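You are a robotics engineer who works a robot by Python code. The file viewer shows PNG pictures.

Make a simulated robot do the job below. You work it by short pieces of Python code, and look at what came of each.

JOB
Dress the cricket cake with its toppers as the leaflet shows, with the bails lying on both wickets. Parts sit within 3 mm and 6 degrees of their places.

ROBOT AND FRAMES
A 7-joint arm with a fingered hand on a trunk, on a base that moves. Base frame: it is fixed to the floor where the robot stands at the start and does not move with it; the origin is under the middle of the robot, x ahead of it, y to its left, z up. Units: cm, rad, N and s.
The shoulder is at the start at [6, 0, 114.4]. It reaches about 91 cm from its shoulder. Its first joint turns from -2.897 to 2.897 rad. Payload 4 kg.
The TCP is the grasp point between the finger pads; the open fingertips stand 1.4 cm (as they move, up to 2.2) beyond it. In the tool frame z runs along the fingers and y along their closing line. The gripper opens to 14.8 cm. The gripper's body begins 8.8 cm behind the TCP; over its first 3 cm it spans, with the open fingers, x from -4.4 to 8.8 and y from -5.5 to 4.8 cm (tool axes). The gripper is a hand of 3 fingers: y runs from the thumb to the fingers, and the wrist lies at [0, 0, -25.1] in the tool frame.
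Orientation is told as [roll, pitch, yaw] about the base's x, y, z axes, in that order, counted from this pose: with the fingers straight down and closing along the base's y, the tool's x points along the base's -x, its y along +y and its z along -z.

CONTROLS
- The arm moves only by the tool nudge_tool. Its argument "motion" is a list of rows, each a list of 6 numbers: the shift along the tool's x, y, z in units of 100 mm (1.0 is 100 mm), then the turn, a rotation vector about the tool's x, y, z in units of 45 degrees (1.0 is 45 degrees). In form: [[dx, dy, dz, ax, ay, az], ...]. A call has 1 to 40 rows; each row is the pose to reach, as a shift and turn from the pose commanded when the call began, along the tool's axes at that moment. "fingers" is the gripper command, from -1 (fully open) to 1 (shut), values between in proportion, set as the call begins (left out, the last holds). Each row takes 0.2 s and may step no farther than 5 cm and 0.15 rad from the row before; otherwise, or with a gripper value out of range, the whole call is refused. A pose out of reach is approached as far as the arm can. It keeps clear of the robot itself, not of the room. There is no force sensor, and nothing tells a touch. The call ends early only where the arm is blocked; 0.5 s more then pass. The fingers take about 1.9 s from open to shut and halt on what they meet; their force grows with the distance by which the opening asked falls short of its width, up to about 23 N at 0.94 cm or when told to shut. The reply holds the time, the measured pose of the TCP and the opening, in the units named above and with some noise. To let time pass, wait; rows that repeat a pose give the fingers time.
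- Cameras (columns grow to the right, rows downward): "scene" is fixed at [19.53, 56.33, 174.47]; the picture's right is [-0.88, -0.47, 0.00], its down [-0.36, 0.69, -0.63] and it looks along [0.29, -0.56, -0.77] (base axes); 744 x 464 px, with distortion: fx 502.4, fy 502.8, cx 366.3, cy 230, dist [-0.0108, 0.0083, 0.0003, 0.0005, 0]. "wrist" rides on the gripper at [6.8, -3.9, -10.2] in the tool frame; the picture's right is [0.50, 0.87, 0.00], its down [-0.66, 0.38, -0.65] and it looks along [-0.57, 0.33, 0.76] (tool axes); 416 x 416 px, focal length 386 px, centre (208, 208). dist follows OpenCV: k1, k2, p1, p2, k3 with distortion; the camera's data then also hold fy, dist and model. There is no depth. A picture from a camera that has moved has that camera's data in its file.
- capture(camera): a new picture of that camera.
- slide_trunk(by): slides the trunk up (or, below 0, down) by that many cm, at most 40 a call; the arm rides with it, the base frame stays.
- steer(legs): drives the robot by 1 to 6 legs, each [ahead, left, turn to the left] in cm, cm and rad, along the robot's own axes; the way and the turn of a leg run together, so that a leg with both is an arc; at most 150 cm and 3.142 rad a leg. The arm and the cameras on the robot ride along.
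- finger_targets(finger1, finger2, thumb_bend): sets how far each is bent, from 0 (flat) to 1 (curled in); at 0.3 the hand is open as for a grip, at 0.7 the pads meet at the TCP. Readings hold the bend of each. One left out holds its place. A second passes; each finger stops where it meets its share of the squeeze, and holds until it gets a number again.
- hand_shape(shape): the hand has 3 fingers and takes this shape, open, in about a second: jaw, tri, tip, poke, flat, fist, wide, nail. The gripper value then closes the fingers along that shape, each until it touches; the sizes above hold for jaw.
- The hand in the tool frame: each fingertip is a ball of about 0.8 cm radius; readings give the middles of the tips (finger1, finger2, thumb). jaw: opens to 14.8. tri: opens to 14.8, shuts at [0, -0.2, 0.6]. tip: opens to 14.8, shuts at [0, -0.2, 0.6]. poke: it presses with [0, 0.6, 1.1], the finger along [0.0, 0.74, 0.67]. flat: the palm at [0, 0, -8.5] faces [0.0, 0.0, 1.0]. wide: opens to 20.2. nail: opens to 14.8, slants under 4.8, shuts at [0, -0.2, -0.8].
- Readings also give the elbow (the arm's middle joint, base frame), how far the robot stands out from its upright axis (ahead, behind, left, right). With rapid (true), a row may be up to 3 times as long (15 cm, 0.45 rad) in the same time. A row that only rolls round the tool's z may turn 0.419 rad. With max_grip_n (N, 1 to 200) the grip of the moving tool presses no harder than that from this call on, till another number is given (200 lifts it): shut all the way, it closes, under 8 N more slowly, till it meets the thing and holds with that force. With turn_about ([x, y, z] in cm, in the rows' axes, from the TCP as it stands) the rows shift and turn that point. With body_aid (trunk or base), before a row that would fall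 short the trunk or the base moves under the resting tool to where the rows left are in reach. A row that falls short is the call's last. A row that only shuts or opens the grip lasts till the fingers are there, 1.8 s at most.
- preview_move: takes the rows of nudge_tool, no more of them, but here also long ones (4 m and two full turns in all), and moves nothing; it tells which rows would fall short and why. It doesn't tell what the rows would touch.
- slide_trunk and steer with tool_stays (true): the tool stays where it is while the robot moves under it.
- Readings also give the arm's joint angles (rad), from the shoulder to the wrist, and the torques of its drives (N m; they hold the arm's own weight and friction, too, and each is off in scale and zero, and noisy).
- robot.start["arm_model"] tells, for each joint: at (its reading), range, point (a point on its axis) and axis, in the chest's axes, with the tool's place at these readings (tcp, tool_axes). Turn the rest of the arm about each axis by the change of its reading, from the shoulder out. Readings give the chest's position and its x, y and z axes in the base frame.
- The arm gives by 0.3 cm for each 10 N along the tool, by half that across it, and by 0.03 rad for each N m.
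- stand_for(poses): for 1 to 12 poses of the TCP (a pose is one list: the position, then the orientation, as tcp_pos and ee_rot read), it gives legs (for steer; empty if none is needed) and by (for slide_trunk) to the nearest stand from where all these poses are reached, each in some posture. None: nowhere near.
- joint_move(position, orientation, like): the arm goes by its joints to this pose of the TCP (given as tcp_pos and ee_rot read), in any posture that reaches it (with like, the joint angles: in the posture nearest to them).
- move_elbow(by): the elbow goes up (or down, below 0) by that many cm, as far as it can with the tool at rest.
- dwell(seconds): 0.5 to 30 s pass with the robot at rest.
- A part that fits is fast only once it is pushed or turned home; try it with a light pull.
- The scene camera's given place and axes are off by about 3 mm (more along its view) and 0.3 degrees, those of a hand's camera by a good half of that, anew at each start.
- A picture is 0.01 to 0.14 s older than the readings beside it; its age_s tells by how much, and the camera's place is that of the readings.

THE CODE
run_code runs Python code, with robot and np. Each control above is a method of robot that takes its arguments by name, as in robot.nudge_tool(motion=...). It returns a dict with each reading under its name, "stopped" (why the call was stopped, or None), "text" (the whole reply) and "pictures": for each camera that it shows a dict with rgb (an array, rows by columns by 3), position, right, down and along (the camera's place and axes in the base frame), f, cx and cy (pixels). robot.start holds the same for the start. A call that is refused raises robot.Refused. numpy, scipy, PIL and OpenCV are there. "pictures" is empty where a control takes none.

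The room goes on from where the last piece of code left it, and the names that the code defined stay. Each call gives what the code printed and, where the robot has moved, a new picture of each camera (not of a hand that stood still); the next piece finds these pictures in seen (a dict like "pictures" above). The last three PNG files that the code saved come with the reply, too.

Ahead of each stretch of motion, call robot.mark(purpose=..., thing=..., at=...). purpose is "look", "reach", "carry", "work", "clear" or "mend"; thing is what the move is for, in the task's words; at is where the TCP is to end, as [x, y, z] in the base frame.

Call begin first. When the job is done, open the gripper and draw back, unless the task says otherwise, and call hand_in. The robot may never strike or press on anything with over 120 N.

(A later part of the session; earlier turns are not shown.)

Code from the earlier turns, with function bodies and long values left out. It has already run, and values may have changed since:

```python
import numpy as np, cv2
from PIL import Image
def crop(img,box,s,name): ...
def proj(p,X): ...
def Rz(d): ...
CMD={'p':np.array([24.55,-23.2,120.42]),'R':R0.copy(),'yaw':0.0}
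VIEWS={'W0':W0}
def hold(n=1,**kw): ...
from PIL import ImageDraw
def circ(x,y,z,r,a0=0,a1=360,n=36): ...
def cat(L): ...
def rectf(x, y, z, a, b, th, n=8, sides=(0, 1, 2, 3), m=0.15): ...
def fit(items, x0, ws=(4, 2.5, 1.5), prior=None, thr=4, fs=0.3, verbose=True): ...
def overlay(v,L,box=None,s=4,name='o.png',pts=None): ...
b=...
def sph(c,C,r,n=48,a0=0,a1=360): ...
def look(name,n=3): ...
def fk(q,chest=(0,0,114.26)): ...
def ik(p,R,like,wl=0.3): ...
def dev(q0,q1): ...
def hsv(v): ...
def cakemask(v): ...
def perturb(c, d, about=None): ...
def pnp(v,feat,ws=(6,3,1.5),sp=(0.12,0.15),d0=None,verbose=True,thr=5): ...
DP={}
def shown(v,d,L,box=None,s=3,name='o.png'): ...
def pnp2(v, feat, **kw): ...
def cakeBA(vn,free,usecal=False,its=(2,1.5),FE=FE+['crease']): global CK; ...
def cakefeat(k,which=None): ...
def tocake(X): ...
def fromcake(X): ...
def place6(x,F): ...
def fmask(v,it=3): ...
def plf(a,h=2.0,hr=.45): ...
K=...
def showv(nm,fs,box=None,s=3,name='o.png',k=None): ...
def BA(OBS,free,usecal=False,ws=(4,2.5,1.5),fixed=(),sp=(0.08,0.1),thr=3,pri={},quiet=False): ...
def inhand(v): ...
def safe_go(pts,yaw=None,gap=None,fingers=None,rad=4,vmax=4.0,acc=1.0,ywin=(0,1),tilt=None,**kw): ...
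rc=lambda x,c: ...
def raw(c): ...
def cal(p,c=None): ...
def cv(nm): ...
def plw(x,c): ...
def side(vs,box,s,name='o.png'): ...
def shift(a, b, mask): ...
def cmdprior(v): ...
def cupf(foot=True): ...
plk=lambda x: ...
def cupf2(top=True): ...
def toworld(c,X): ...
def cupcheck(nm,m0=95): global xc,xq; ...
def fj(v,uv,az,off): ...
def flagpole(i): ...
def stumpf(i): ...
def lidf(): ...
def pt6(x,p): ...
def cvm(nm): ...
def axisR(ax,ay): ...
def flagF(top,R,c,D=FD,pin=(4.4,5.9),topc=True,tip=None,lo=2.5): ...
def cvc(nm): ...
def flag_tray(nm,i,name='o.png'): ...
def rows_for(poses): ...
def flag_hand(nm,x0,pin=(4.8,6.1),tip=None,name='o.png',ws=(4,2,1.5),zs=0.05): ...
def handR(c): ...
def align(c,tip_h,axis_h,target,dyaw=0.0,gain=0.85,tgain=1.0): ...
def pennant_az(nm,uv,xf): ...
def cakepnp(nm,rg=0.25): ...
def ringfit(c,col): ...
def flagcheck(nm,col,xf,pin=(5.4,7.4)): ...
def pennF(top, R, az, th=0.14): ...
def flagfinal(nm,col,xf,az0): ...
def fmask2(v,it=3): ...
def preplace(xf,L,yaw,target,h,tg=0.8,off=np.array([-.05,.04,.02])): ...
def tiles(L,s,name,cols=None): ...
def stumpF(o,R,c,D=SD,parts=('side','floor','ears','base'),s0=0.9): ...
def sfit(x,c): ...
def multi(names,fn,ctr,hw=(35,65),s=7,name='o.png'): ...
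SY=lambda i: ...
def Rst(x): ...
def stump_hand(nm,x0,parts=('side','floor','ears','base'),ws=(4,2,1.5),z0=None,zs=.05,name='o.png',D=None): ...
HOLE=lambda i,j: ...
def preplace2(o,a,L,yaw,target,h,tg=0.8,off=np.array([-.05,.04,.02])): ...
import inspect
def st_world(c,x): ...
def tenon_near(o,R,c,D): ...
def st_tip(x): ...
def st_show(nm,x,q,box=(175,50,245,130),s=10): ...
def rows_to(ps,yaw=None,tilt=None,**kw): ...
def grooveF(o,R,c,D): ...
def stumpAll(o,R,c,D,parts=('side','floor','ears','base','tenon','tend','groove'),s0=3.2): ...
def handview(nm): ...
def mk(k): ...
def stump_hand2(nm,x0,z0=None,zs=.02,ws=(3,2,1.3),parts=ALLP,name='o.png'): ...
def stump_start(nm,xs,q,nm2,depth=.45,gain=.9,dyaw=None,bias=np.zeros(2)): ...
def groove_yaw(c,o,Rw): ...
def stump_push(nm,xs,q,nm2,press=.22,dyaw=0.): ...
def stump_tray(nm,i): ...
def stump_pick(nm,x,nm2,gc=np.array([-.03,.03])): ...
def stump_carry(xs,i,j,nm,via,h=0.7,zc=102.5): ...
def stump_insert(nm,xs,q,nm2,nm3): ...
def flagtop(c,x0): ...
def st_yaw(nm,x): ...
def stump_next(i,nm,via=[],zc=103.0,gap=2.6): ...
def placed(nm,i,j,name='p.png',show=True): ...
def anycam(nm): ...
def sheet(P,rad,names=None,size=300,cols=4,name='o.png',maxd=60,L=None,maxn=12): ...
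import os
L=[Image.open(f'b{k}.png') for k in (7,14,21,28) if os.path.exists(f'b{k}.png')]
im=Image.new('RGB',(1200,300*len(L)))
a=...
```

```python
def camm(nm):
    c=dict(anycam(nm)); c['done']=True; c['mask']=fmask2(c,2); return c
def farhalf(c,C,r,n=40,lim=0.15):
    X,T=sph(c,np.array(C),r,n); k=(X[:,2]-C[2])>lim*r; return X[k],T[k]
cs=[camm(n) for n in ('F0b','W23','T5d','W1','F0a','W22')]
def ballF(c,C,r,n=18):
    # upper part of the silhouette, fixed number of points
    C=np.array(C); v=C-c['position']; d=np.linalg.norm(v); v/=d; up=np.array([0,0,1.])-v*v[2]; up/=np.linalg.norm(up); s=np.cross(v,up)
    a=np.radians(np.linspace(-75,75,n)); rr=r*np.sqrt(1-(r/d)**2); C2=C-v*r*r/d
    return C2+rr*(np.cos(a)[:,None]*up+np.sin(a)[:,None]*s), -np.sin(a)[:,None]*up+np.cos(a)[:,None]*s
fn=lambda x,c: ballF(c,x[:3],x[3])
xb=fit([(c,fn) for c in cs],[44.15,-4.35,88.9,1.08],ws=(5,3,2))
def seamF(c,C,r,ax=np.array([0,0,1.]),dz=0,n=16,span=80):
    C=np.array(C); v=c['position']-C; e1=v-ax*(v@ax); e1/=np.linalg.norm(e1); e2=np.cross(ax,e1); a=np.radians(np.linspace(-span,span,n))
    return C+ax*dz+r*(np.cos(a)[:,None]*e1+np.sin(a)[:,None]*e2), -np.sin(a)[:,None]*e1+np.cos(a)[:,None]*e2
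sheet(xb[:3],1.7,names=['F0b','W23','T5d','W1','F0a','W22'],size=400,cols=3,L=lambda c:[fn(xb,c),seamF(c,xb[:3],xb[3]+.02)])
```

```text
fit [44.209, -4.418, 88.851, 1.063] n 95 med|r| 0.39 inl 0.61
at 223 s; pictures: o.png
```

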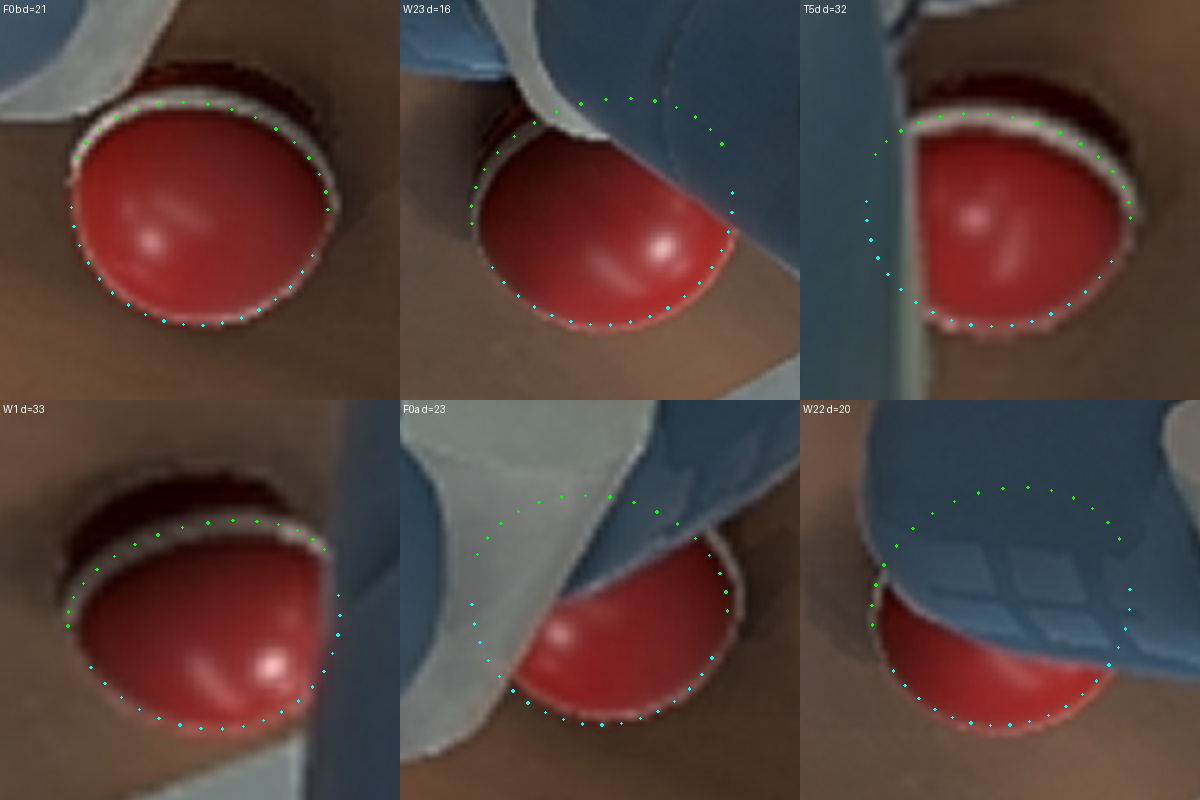

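```python
qb=fromcake([K['ox'],0,0]); qb[2]=K['cz']; print(qb)
for n in ('T3a_rel',): cakepnp(n)
names=['T2f','T2d','T1f','T3a_rel']
cs=[camm(n) for n in names]
def dimF(x,c):
    az=np.degrees(np.arctan2(*(c['position']-qb)[1::-1]))
    return cat([circ(x[0],x[1],K['cz'],x[2],0,340,18),circ(x[0],x[1],K['cz']-x[3],x[2],az+180-45,az+180+45,10)])
xd=fit([(c,dimF) for c in cs],[qb[0],qb[1],1.13,.6],ws=(4,2,1.5))
sheet(qb,1.8,names=names,size=400,cols=2,L=lambda c:[dimF(xd,c)]); sheet(qb,1.8,names=names,size=400,cols=2,name='p.png')
s1=fromcake([K['bx'],K['by'],0]); s1[2]=K['cz']; print(s1)
print(sheet(s1,1.8,names=['T1d','T1e','T1f','T2d'],size=400,cols=2,name='q.png',L=lambda c:[rectf(s1[0],s1[1],K['cz'],K['ba'],K['bb'],K['th'])]))
```

```text
[47.48 26.68 92.08]
  pnp [-0.072, -0.049, 0.018, -0.011, -0.222, 0.017] n 204 med 0.1 inl 0.91
  tool [45.22 37.7  97.42] minus cmd [-0.1   0.04  0.07]
  fit [47.471, 26.707, 1.16, 0.819] n 112 med|r| 0.14 inl 0.97
[42.67 32.17 92.08]
['T1d', 'T1e', 'T1f', 'T2d']
at 223 s; pictures: o.png, p.png, q.png
```

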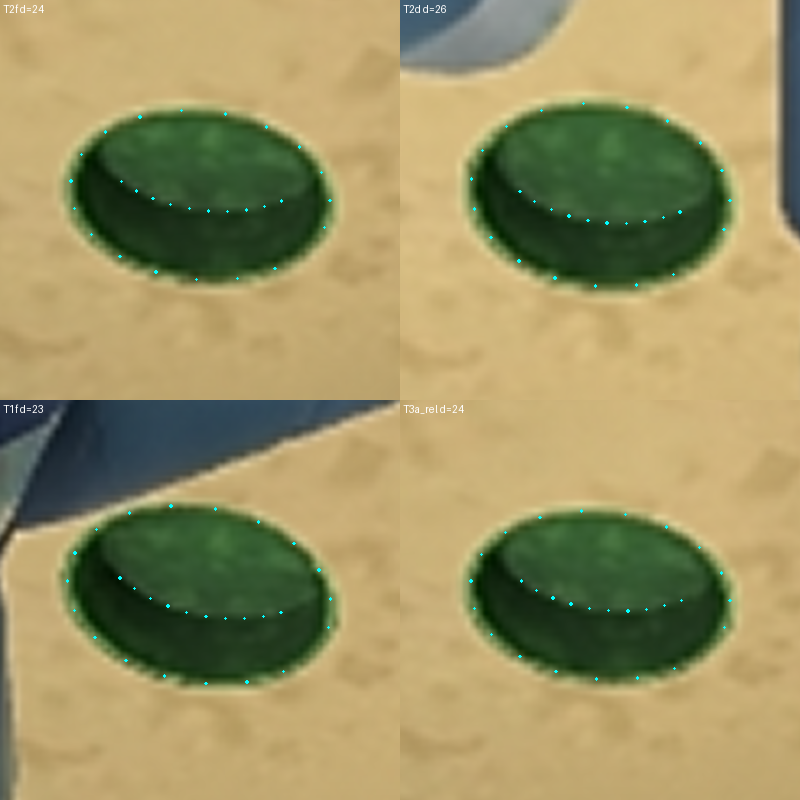

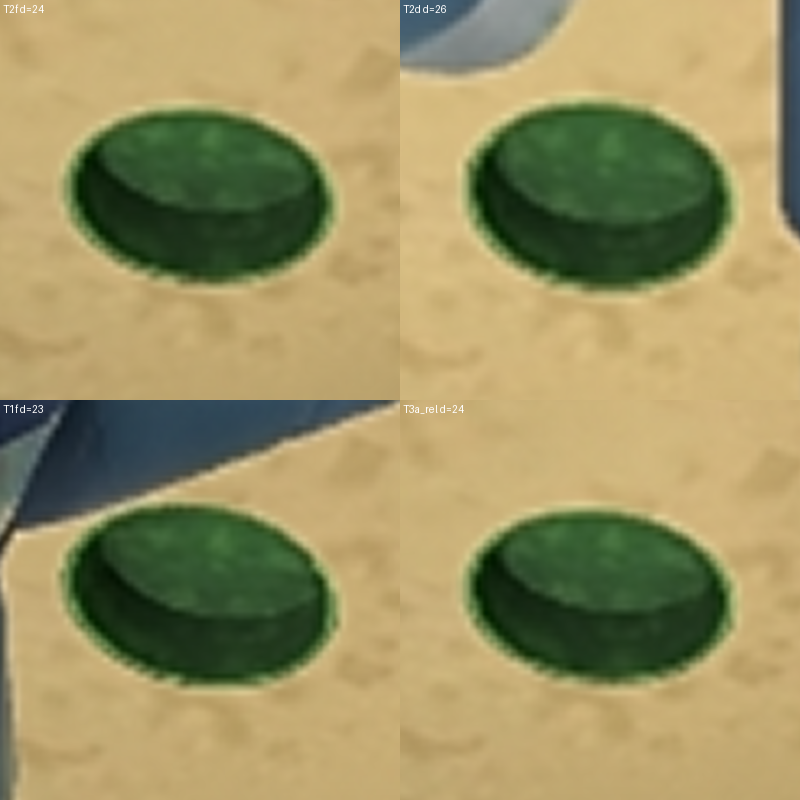

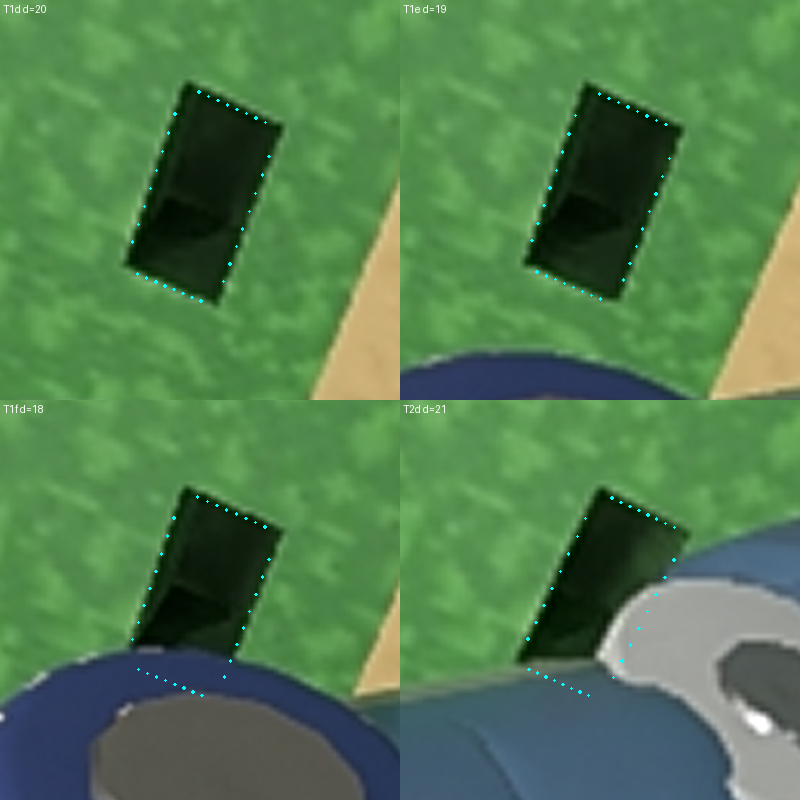

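```python
p=CMD['p'].copy()
robot.mark(purpose='clear',thing='stump',at=[float(p[0]),float(p[1]),101.5])
hold(1,gap=3.3); look('B0_rel',n=2)
t=[44.25,-4.45,92.6]
robot.mark(purpose='reach',thing='ball',at=[t[0],t[1],89.7])
safe_go([[p[0],p[1],101.8],[t[0],t[1]+3,100.5],t],yaw=-90,tilt=np.zeros(3),rad=3.0,ywin=(.15,.8))
look('B0a')
placed('B0_rel',-1,-1)
c=camm('B0a')
xb2=fit([(c,lambda x,c: sph(c,np.array([x[0],x[1],88.87]),x[2],40))],[44.2,-4.4,1.09],ws=(5,3,2))
overlay(c,[sph(c,np.array([xb2[0],xb2[1],88.87]),xb2[2],40),seamF(c,[xb2[0],xb2[1],88.87],xb2[2]+.02)],(160,80,260,180),8,'o.png')
```

```text
t 224.5 stop None tcp [45.21, 15.62, 97.2] cmd [45.19 15.64 97.32] rot [  1.1   0.2 -89.8] gap 3.2 
  tips [[2.12, 1.23, 0.59], [-2.08, 1.2, 0.6], [-0.04, -2.39, 0.55]] bend [0.61, 0.61, 0.61] 
  q [-1.211, 0.703, -1.082, 1.976, 0.785, 0.932, -0.276] tau [-0.04, -10.4, -4.57, -2.88, 0.01, 0.07, 0.04] chest [-0.14, -0.03, 114.32]
B0_rel tool [45.153, 15.815, 97.224] [1.14, 0.13, -89.9] spread [0. 0. 0.]
t 227.2 stop None tcp [44.28, -4.48, 92.52] cmd [44.25 -4.45 92.6 ] rot [ -0.1   0.2 -90.1] gap 3.23 
  tips [[2.12, 1.23, 0.59], [-2.08, 1.2, 0.6], [-0.04, -2.39, 0.55]] bend [0.61, 0.61, 0.61] 
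  q [-0.665, 0.696, -0.965, 2.119, 0.85, 0.782, -0.852] tau [0.29, -9.88, -3.77, -2.13, 0.06, 0.07, 0.01] chest [-0.15, -0.05, 114.34]
B0a tool [44.131, -4.395, 92.533] [-0.06, 0.19, -90.06] spread [0. 0. 0.]
  pnp [-0.004, -0.15, 0.104, 0.002, -0.073, 0.086] n 106 med 0.13 inl 0.83
  tool [45.15 15.66 97.33] minus cmd [-0.04  0.02  0.01]
  fit [45.308, 15.675, -0.147, -0.539, -0.459, 97.745] n 79 med|r| 0.17 inl 0.87
  top - hole [0.01 0.   5.67] yaw -0.3 0.68
  fit [44.281, -4.433, 1.079] n 40 med|r| 0.28 inl 0.75
at 227 s; pictures: scene, wrist, p.png, o.png
```

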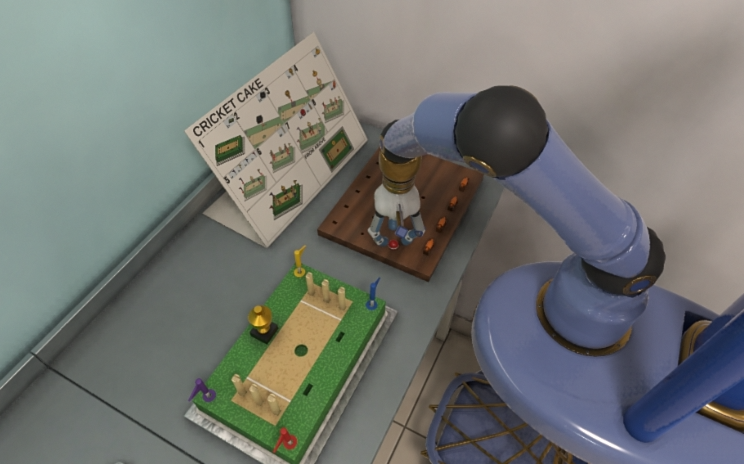

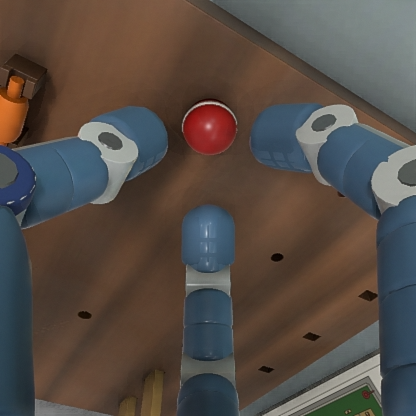

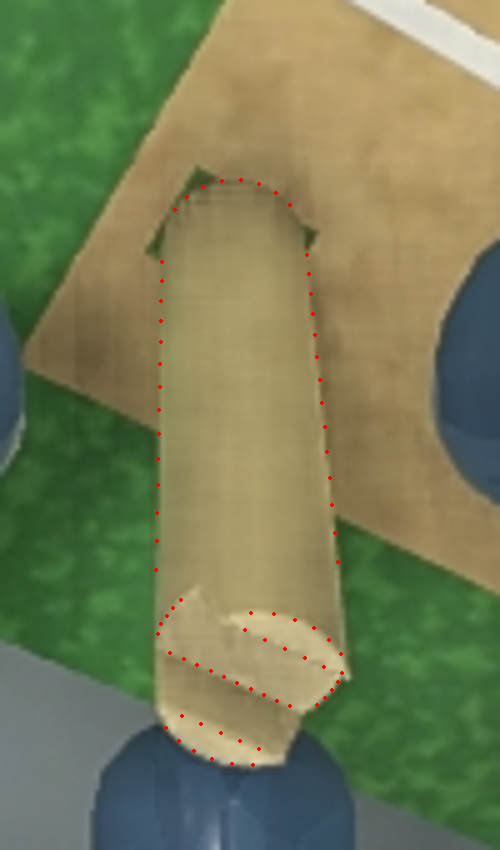

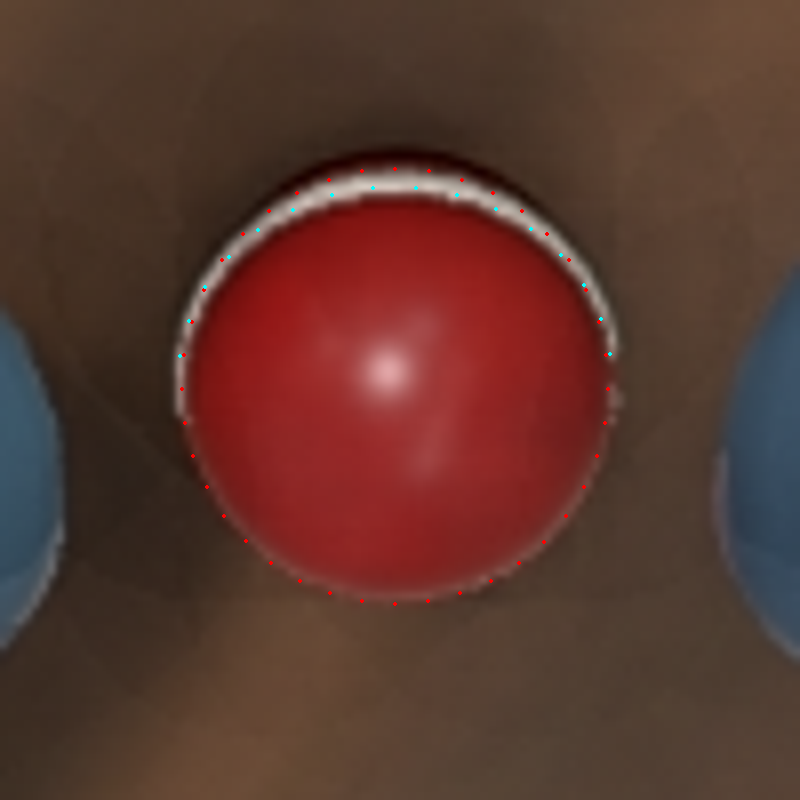

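```python
t=[44.27,-4.42,89.66]
robot.mark(purpose='reach',thing='ball',at=t)
safe_go([t]); look('B0b',n=2)
hold(1,fingers=1.0,max_grip_n=8); look('B0c')
def ball_hand(nm,x0,name='o.png',r=1.1,z0=None,zs=.05):
    h=handview(nm); z0=x0[2] if z0 is None else z0
    def fn(x,c):
        ax=axisR(x[3],x[4])[:,2]
        return cat([ballF(c,x[:3],r,20),seamF(c,x[:3],r+.02,ax,dz=.085,n=14,span=60)])
    x=fit([(h,fn)],x0,ws=(4,2.5,1.5),prior=lambda x:[(x[2]-z0)/zs*.3,x[3]*.02,x[4]*.02],thr=2.5)
    overlay(h,[fn(x,h)],(160,110,260,220),8,name); return x
xb0=ball_hand('B0b',[0,0,-.8,0,0],name='p.png'); xb1=ball_hand('B0c',xb0)
```

```text
t 228.3 stop None tcp [44.26, -4.36, 89.77] cmd [44.27 -4.42 89.66] rot [  0.1   0.2 -90.1] gap 3.24 
  tips [[2.12, 1.23, 0.59], [-2.08, 1.2, 0.6], [-0.04, -2.39, 0.55]] bend [0.61, 0.61, 0.61] 
  q [-0.607, 0.742, -0.885, 2.124, 0.918, 0.723, -0.901] tau [0.37, -10.29, -3.43, -1.54, -0.09, 0.04, 0.02] chest [-0.17, -0.03, 114.35]
B0b tool [44.239, -4.322, 89.684] [-0.05, 0.36, -90.01] spread [0. 0. 0.]
t 229.4 stop None tcp [44.29, -4.35, 89.75] cmd [44.27 -4.42 89.66] rot [  0.2   0.2 -90. ] gap 1.81 
  tips [[1.5, 0.75, 0.61], [-1.56, 0.76, 0.66], [0.0, -1.61, 0.66]] bend [0.65, 0.65, 0.65] 
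  q [-0.607, 0.74, -0.883, 2.124, 0.92, 0.721, -0.902] tau [0.55, -9.39, -3.35, -1.58, -0.17, 0.07, 0.01] chest [-0.14, -0.03, 114.33]
B0c tool [44.275, -4.304, 89.676] [0.04, 0.4, -90.02] spread [0. 0. 0.]
  fit [0.174, 0.067, -1.166, 0.473, -0.848] n 37 med|r| 0.13 inl 0.97
  fit [-0.033, 0.004, -0.847, 3.76, 5.849] n 32 med|r| 0.13 inl 0.75
at 229 s; pictures: scene, wrist, p.png, o.png
```

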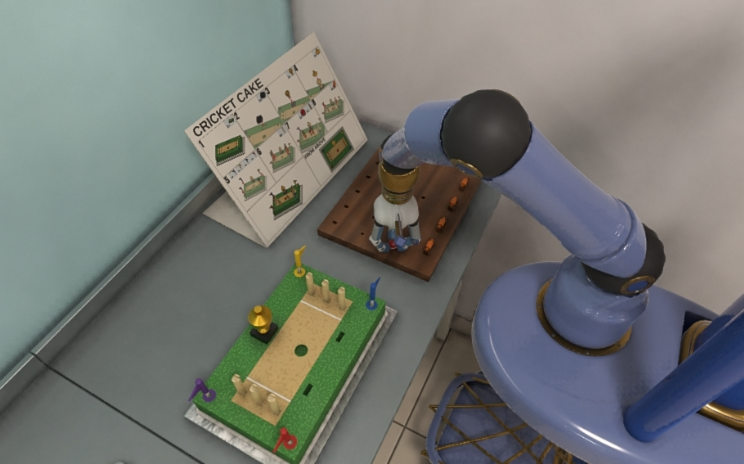

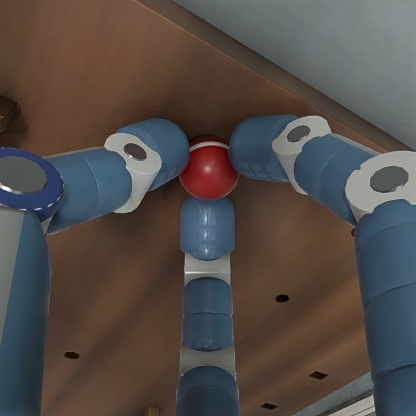

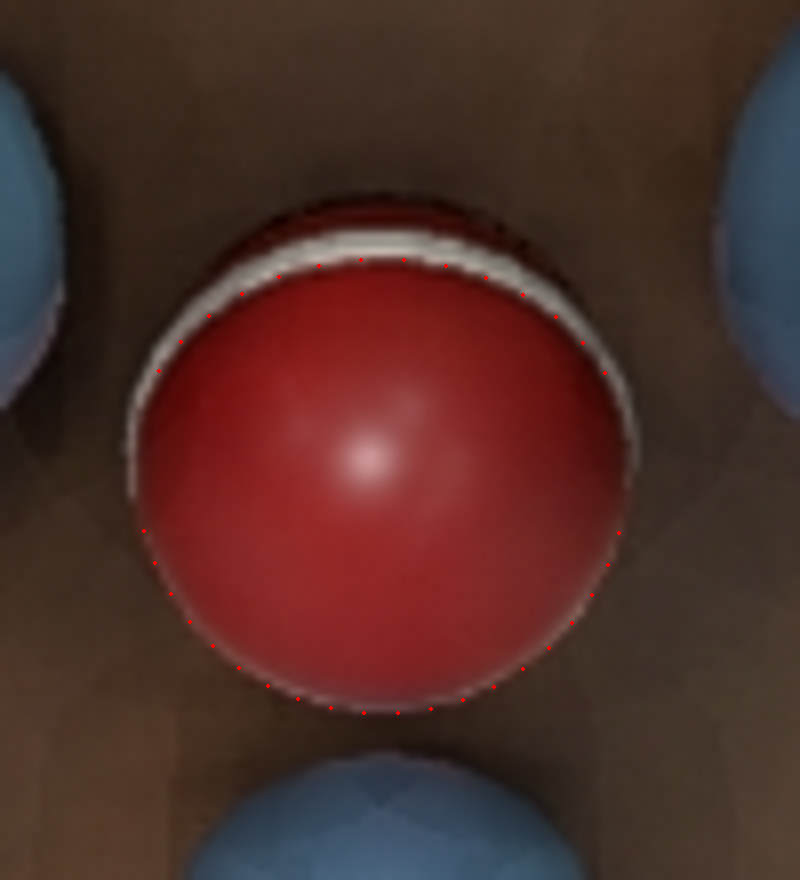

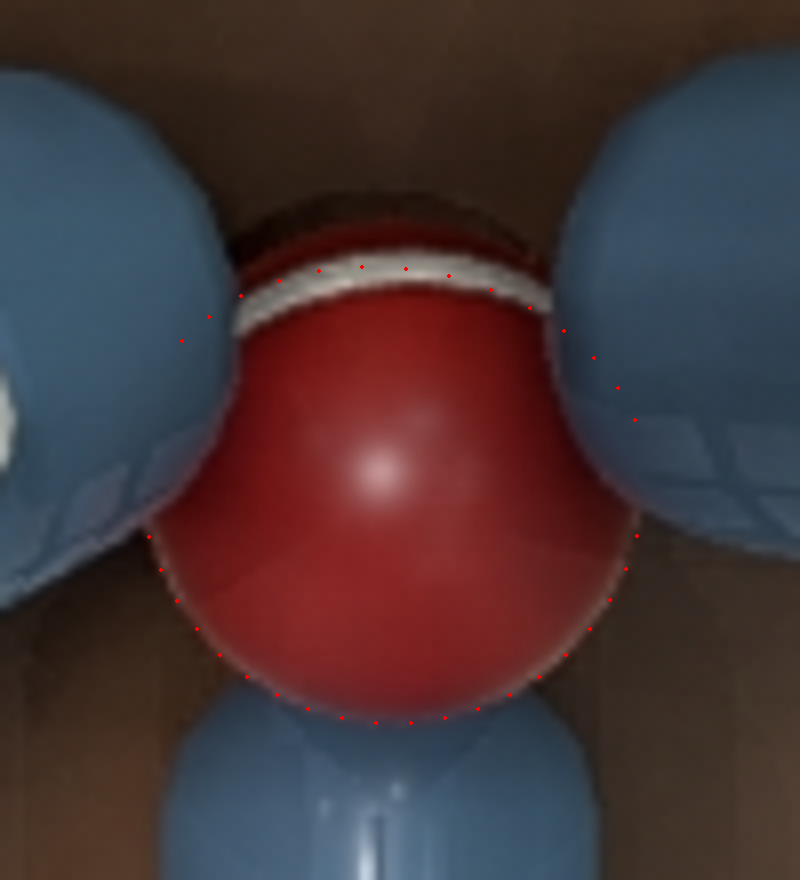

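```python
def ball_hand(nm,x0,name='o.png',r=1.07,z0=-.83,zs=.02,h=None):
    h=h or handview(nm)
    fn=lambda x,c: ballF(c,x[:3],r,20)
    x=fit([(h,fn)],[x0[0],x0[1],z0],ws=(4,2.5,1.5),prior=lambda x:[(x[2]-z0)/zs*.3],thr=2.5,verbose=False)
    # seam: centre of the white band, by brightness
    g=h['rgb'].astype(float); W=g.min(2); P=[]
    for a in np.linspace(-55,55,23):
        S=np.array([seamF(h,x,np.sqrt((r+.02)**2-dz*dz),dz=dz,n=2,span=a)[0][1] for dz in np.linspace(-.45,.45,46)])
        u=proj(h,S); w=ndi.map_coordinates(W,[u[:,1]-.5,u[:,0]-.5],order=1); m=h['mask'][u[:,1].astype(int),u[:,0].astype(int)]
        k=np.argmax(w)
        if m[max(k-6,0):k+7].any() or w[k]<np.median(w)+30: continue
        ww=np.clip(w-(w[k]+np.median(w))/2,0,None); P.append((S*ww[:,None]).sum(0)/ww.sum())
    P=np.array(P)-x; n=np.linalg.svd(P)[2][-1]; n*=np.sign(n[2])
    print('  ball',np.round(x,3),'seam normal tilt',np.round(np.degrees(n[:2]),1),len(P))
    u=proj(h,x[None])[0]
    overlay(h,[fn(x,h),P+x],(u[0]-50,u[1]-50,u[0]+50,u[1]+50),6,name); return x,n
import scipy.ndimage as ndi
ball_hand('B0b',[0,0],name='p.png'); xb1,n1=ball_hand('B0c',[0,0],name='q.png')
robot.mark(purpose='carry',thing='ball',at=[47.5,26.7,93.55])
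p=CMD['p'].copy(); rows_to([p+[0,0,.4],p+[0,0,1.1]]); look('B0d'); xb2,n2=ball_hand('B0d',[0,0])
```

```text
ball [-0.04 -0.06 -0.82] seam normal tilt [-1.4 -0.9] 23
  ball [-0.01  0.02 -0.82] seam normal tilt [-0.9  6. ] 15
t 230.2 stop None tcp [44.36, -4.41, 90.71] cmd [44.27 -4.42 90.76] rot [  0.1   0.2 -90. ] gap 1.75 
  tips [[1.48, 0.78, 0.65], [-1.56, 0.76, 0.66], [-0.02, -1.47, 0.49]] bend [0.65, 0.65, 0.65] 
  q [-0.639, 0.731, -0.927, 2.124, 0.906, 0.752, -0.892] tau [0.08, -10.19, -4.06, -2.11, -0.07, 0.17, 0.14] chest [-0.14, -0.03, 114.34]
B0d tool [44.205, -4.281, 90.763] [-0.04, 0.3, -89.99] spread [0. 0. 0.]
  ball [ 0.01  0.05 -0.82] seam normal tilt [-2.4  6.7] 13
at 230 s; pictures: scene, wrist, p.png, q.png, o.png
```

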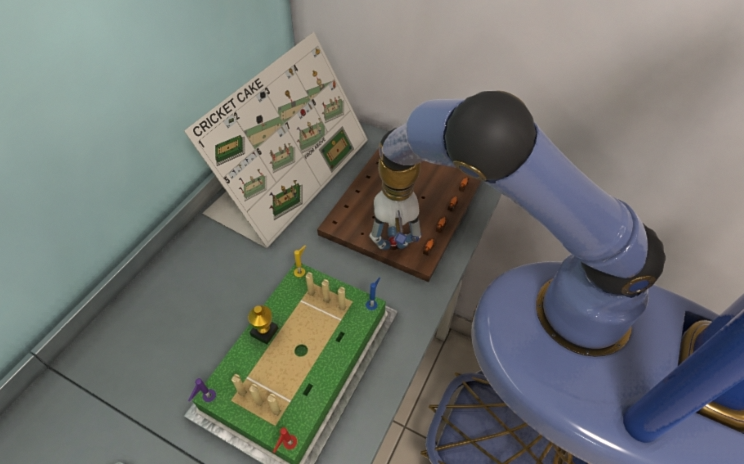

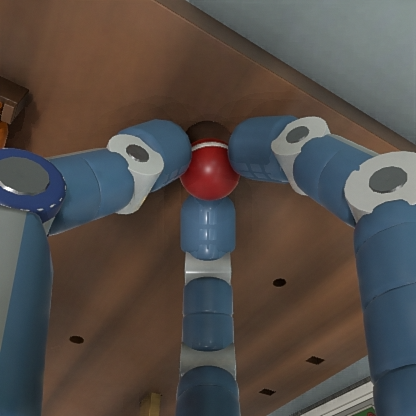

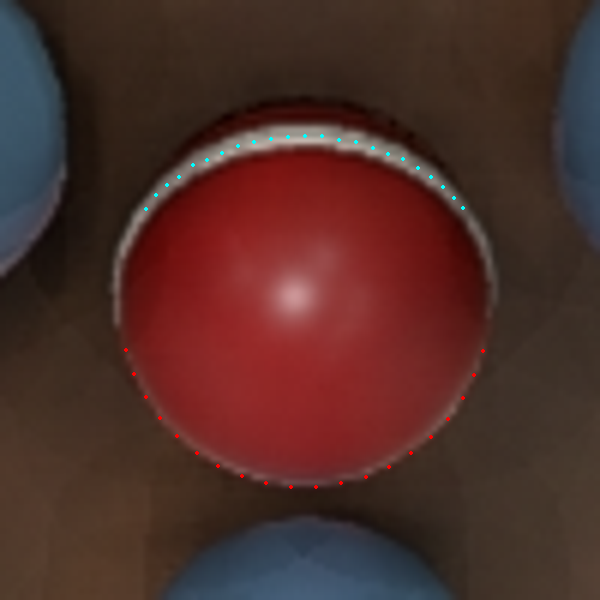

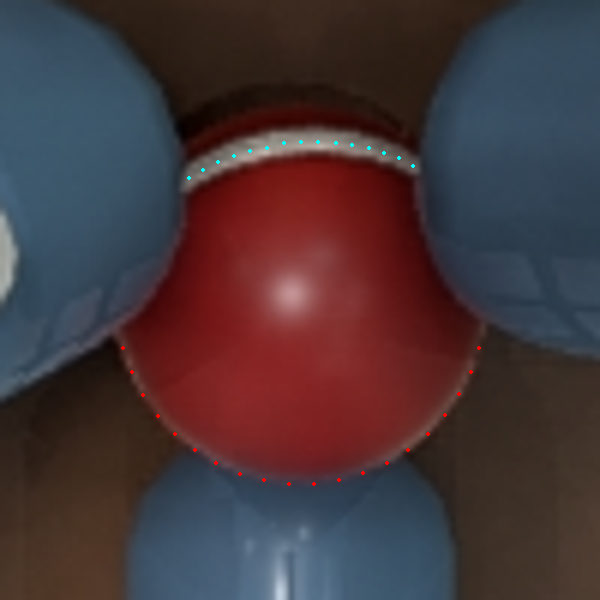

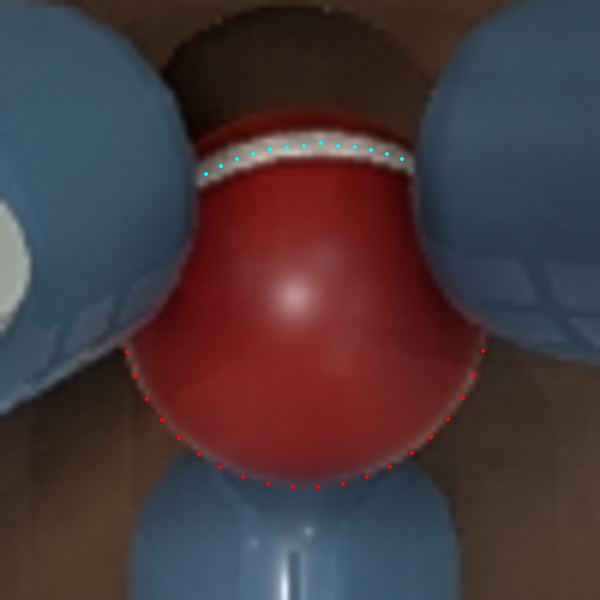

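```python
nref=np.radians([-1.4,-.9]); 
def ball_axis(n): a=np.r_[n[:2]-nref,1.]; return a/np.linalg.norm(a)
qb=np.array([47.47,26.70,K['cz']])
t,tilt=preplace2(xb2,ball_axis(n2),0,-90,qb,2.0,tg=.9,off=np.array([-.06,.04,.04]))
print(t,np.degrees(tilt)); p=CMD['p'].copy()
safe_go([[p[0],p[1],101.8],[t[0],t[1],102],t],yaw=-90,tilt=tilt,rad=3.5,ywin=(.2,.8),vmax=3.5,acc=.8)
look('B0e'); c=cakepnp('B0e'); xb3,n3=ball_hand('B0e',xb2,name='q.png')
def ball_show(nm,xb,n):
    c=cv(nm); C=toworld(c,xb); a=handR(c)@ball_axis(n); print('  ball - well',np.round(C-qb,3),'seam tilt',np.round(np.degrees(a[:2]),1))
    overlay(c,[circ(qb[0],qb[1],K['cz'],1.14,0,350,36)],(150,80,270,220),7,'o.png'); return C,a
ball_show('B0e',xb3,n3)
```

```text
[47.38 26.65 94.85] [ 0.88 -6.78  0.  ]
t 234.1 stop None tcp [47.43, 26.6, 94.77] cmd [47.38 26.65 94.85] rot [  6.7   0.8 -89.9] gap 1.75 
  tips [[1.48, 0.78, 0.65], [-1.4, 0.85, 0.49], [0.04, -1.55, 0.57]] bend [0.66, 0.66, 0.65] 
  q [-1.309, 0.85, -1.004, 1.794, 0.88, 0.883, -0.063] tau [-0.03, -12.91, -5.45, -2.56, 0.14, -0.08, -0.02] chest [-0.15, -0.02, 114.36]
B0e tool [47.342, 26.9, 94.731] [6.62, 0.92, -89.9] spread [0. 0. 0.]
  pnp [-0.026, -0.066, 0.185, -0.07, -0.005, -0.03] n 91 med 0.09 inl 0.92
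  tool [47.32 26.83 94.92] minus cmd [-0.06  0.18  0.07]
  ball [-0.03  0.03 -0.84] seam normal tilt [0.1 6. ] 13
  ball - well [-0.03  0.17  2.01] seam tilt [ 0.3 -2.3]
at 234 s; pictures: scene, wrist, q.png, o.png
```

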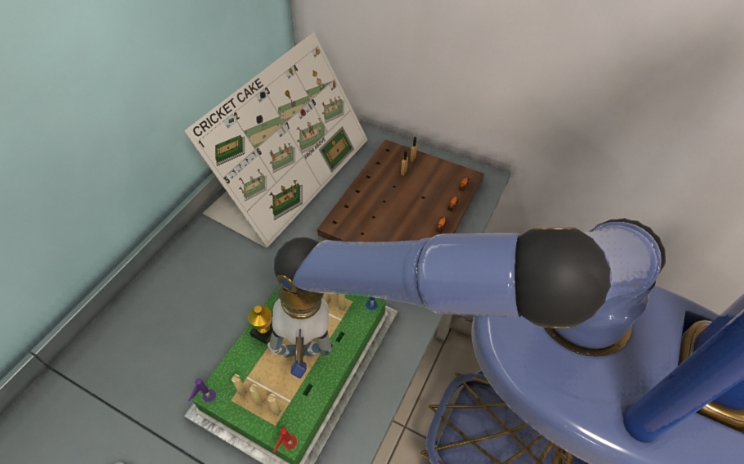

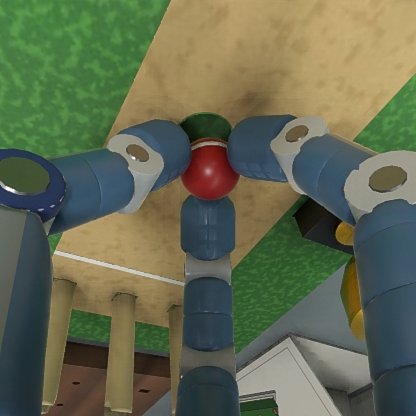

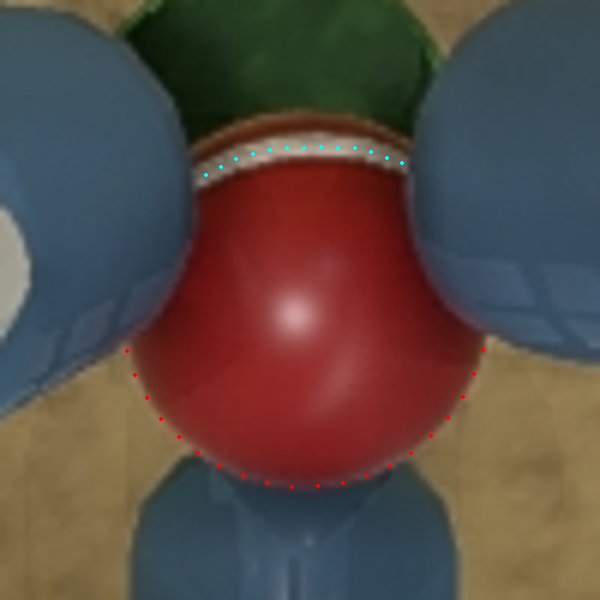

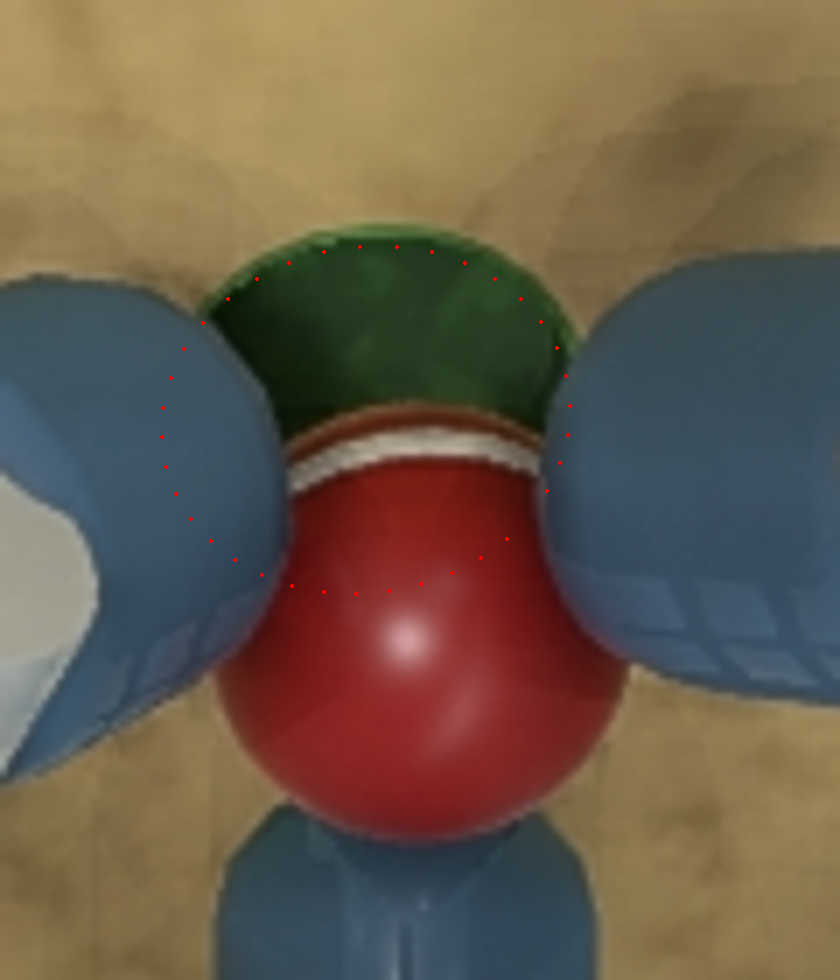

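```python
p=CMD['p'].copy(); d=np.array([.02,-.14,0])
rows_to([p+d*.7+[0,0,-.4],p+d+[0,0,-.9],p+d+[0,0,-1.25]])
look('B0f'); c=cakepnp('B0f'); xb4,n4=ball_hand('B0f',xb3,name='q.png'); ball_show('B0f',xb4,n4)
```

```text
t 235.0 stop None tcp [47.36, 26.55, 93.56] cmd [47.4  26.51 93.6 ] rot [  6.7   0.9 -90. ] gap 1.75 
  tips [[1.48, 0.78, 0.65], [-1.4, 0.85, 0.49], [0.0, -1.54, 0.59]] bend [0.66, 0.66, 0.65] 
  q [-1.295, 0.86, -0.979, 1.806, 0.897, 0.857, -0.08] tau [0.31, -11.44, -4.45, -2.27, 0.05, 0.03, -0.02] chest [-0.16, -0.03, 114.37]
B0f tool [47.246, 26.648, 93.728] [6.68, 0.99, -89.95] spread [0. 0. 0.]
  pnp [0.008, -0.021, 0.022, -0.061, -0.047, -0.026] n 91 med 0.11 inl 0.93
  tool [47.25 26.63 93.75] minus cmd [-0.15  0.11  0.15]
  ball [-0.02  0.03 -0.83] seam normal tilt [-0.1  6.4] 13
  ball - well [-0.09 -0.04  0.85] seam tilt [ 0.6 -2.3]
at 235 s; pictures: scene, wrist, q.png, o.png
```

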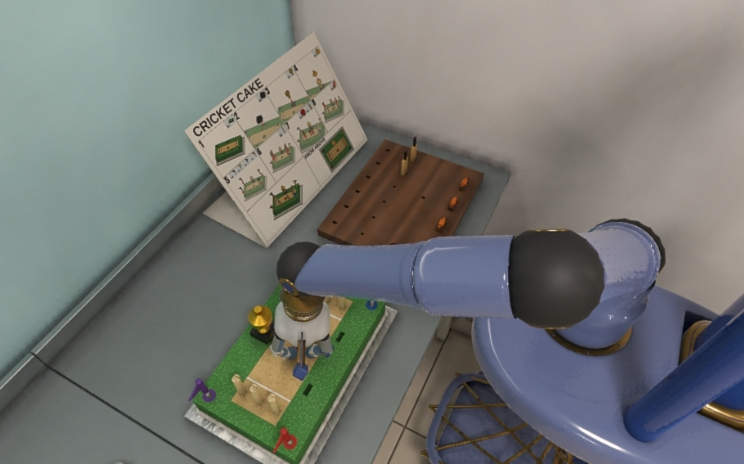

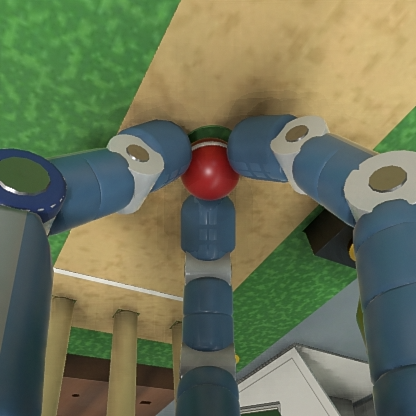

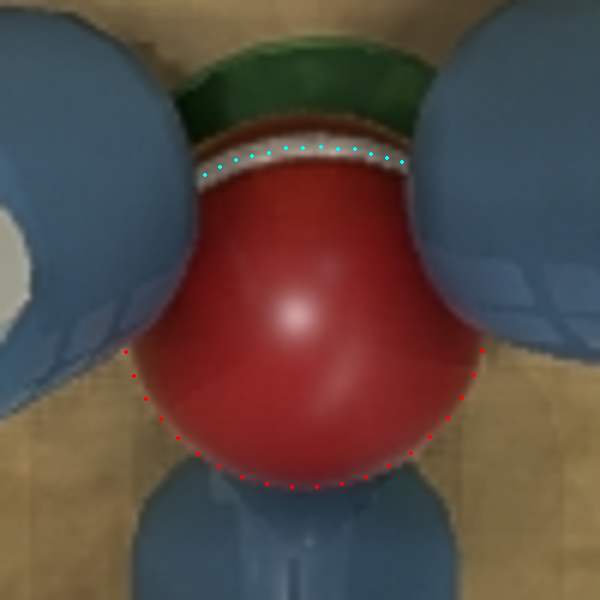

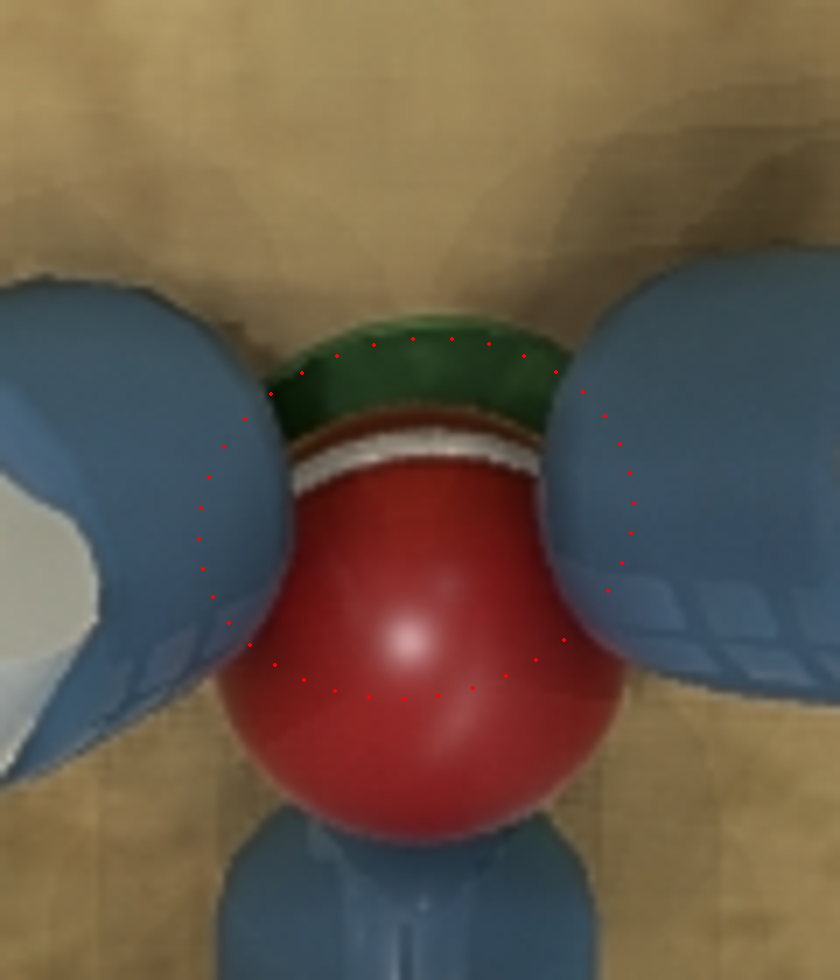

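```python
p=CMD['p'].copy()
rows_to([p+[.07,.06,.09]])
look('B0g'); c=cakepnp('B0g'); xb5,n5=ball_hand('B0g',xb4,name='q.png'); C,a=ball_show('B0g',xb5,n5)
if np.linalg.norm((C-qb)[:2]-[-.01,.02])<.08:
    robot.mark(purpose='clear',thing='ball',at=[47.5,26.6,102])
    hold(1,gap=3.0); look('B0h'); c=cakepnp('B0h')
    crop(c['rgb'],(150,80,270,220),7,'p.png')
```

```text
t 235.4 stop None tcp [47.36, 26.49, 93.69] cmd [47.47 26.57 93.69] rot [  6.7   0.8 -89.9] gap 1.75 
  tips [[1.48, 0.78, 0.65], [-1.4, 0.85, 0.49], [0.0, -1.54, 0.59]] bend [0.66, 0.66, 0.65] 
  q [-1.293, 0.862, -0.979, 1.801, 0.897, 0.859, -0.079] tau [-0.09, -12.16, -5.29, -2.6, -0.03, -0.03, 0.09] chest [-0.15, -0.03, 114.36]
B0g tool [47.355, 26.697, 93.708] [6.61, 1.02, -90.02] spread [0. 0. 0.]
  pnp [-0.021, 0.002, 0.057, -0.119, -0.033, 0.104] n 94 med 0.11 inl 0.91
  tool [47.33 26.7  93.76] minus cmd [-0.14  0.13  0.08]
  ball [-0.01  0.03 -0.83] seam normal tilt [-1.   6.6] 13
  ball - well [-0.01  0.03  0.86] seam tilt [ 0.8 -1.3]
t 236.7 stop None tcp [47.45, 26.53, 93.81] cmd [47.47 26.57 93.69] rot [  6.7   0.8 -89.9] gap 3.19 
  tips [[2.07, 1.12, 0.69], [-2.03, 1.14, 0.63], [0.01, -2.34, 0.58]] bend [0.62, 0.62, 0.61] 
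  q [-1.293, 0.862, -0.979, 1.801, 0.895, 0.86, -0.079] tau [-0.15, -11.79, -4.21, -2.26, -0.07, 0.34, 0.07] chest [-0.15, -0.04, 114.37]
B0h tool [47.391, 26.688, 93.759] [6.64, 1.03, -90.03] spread [0. 0. 0.]
  pnp [-0.022, -0.008, 0.053, -0.115, -0.041, 0.132] n 101 med 0.11 inl 0.9
  tool [47.37 26.68 93.81] minus cmd [-0.1   0.11  0.12]
at 237 s; pictures: scene, wrist, q.png, o.png, p.png
```

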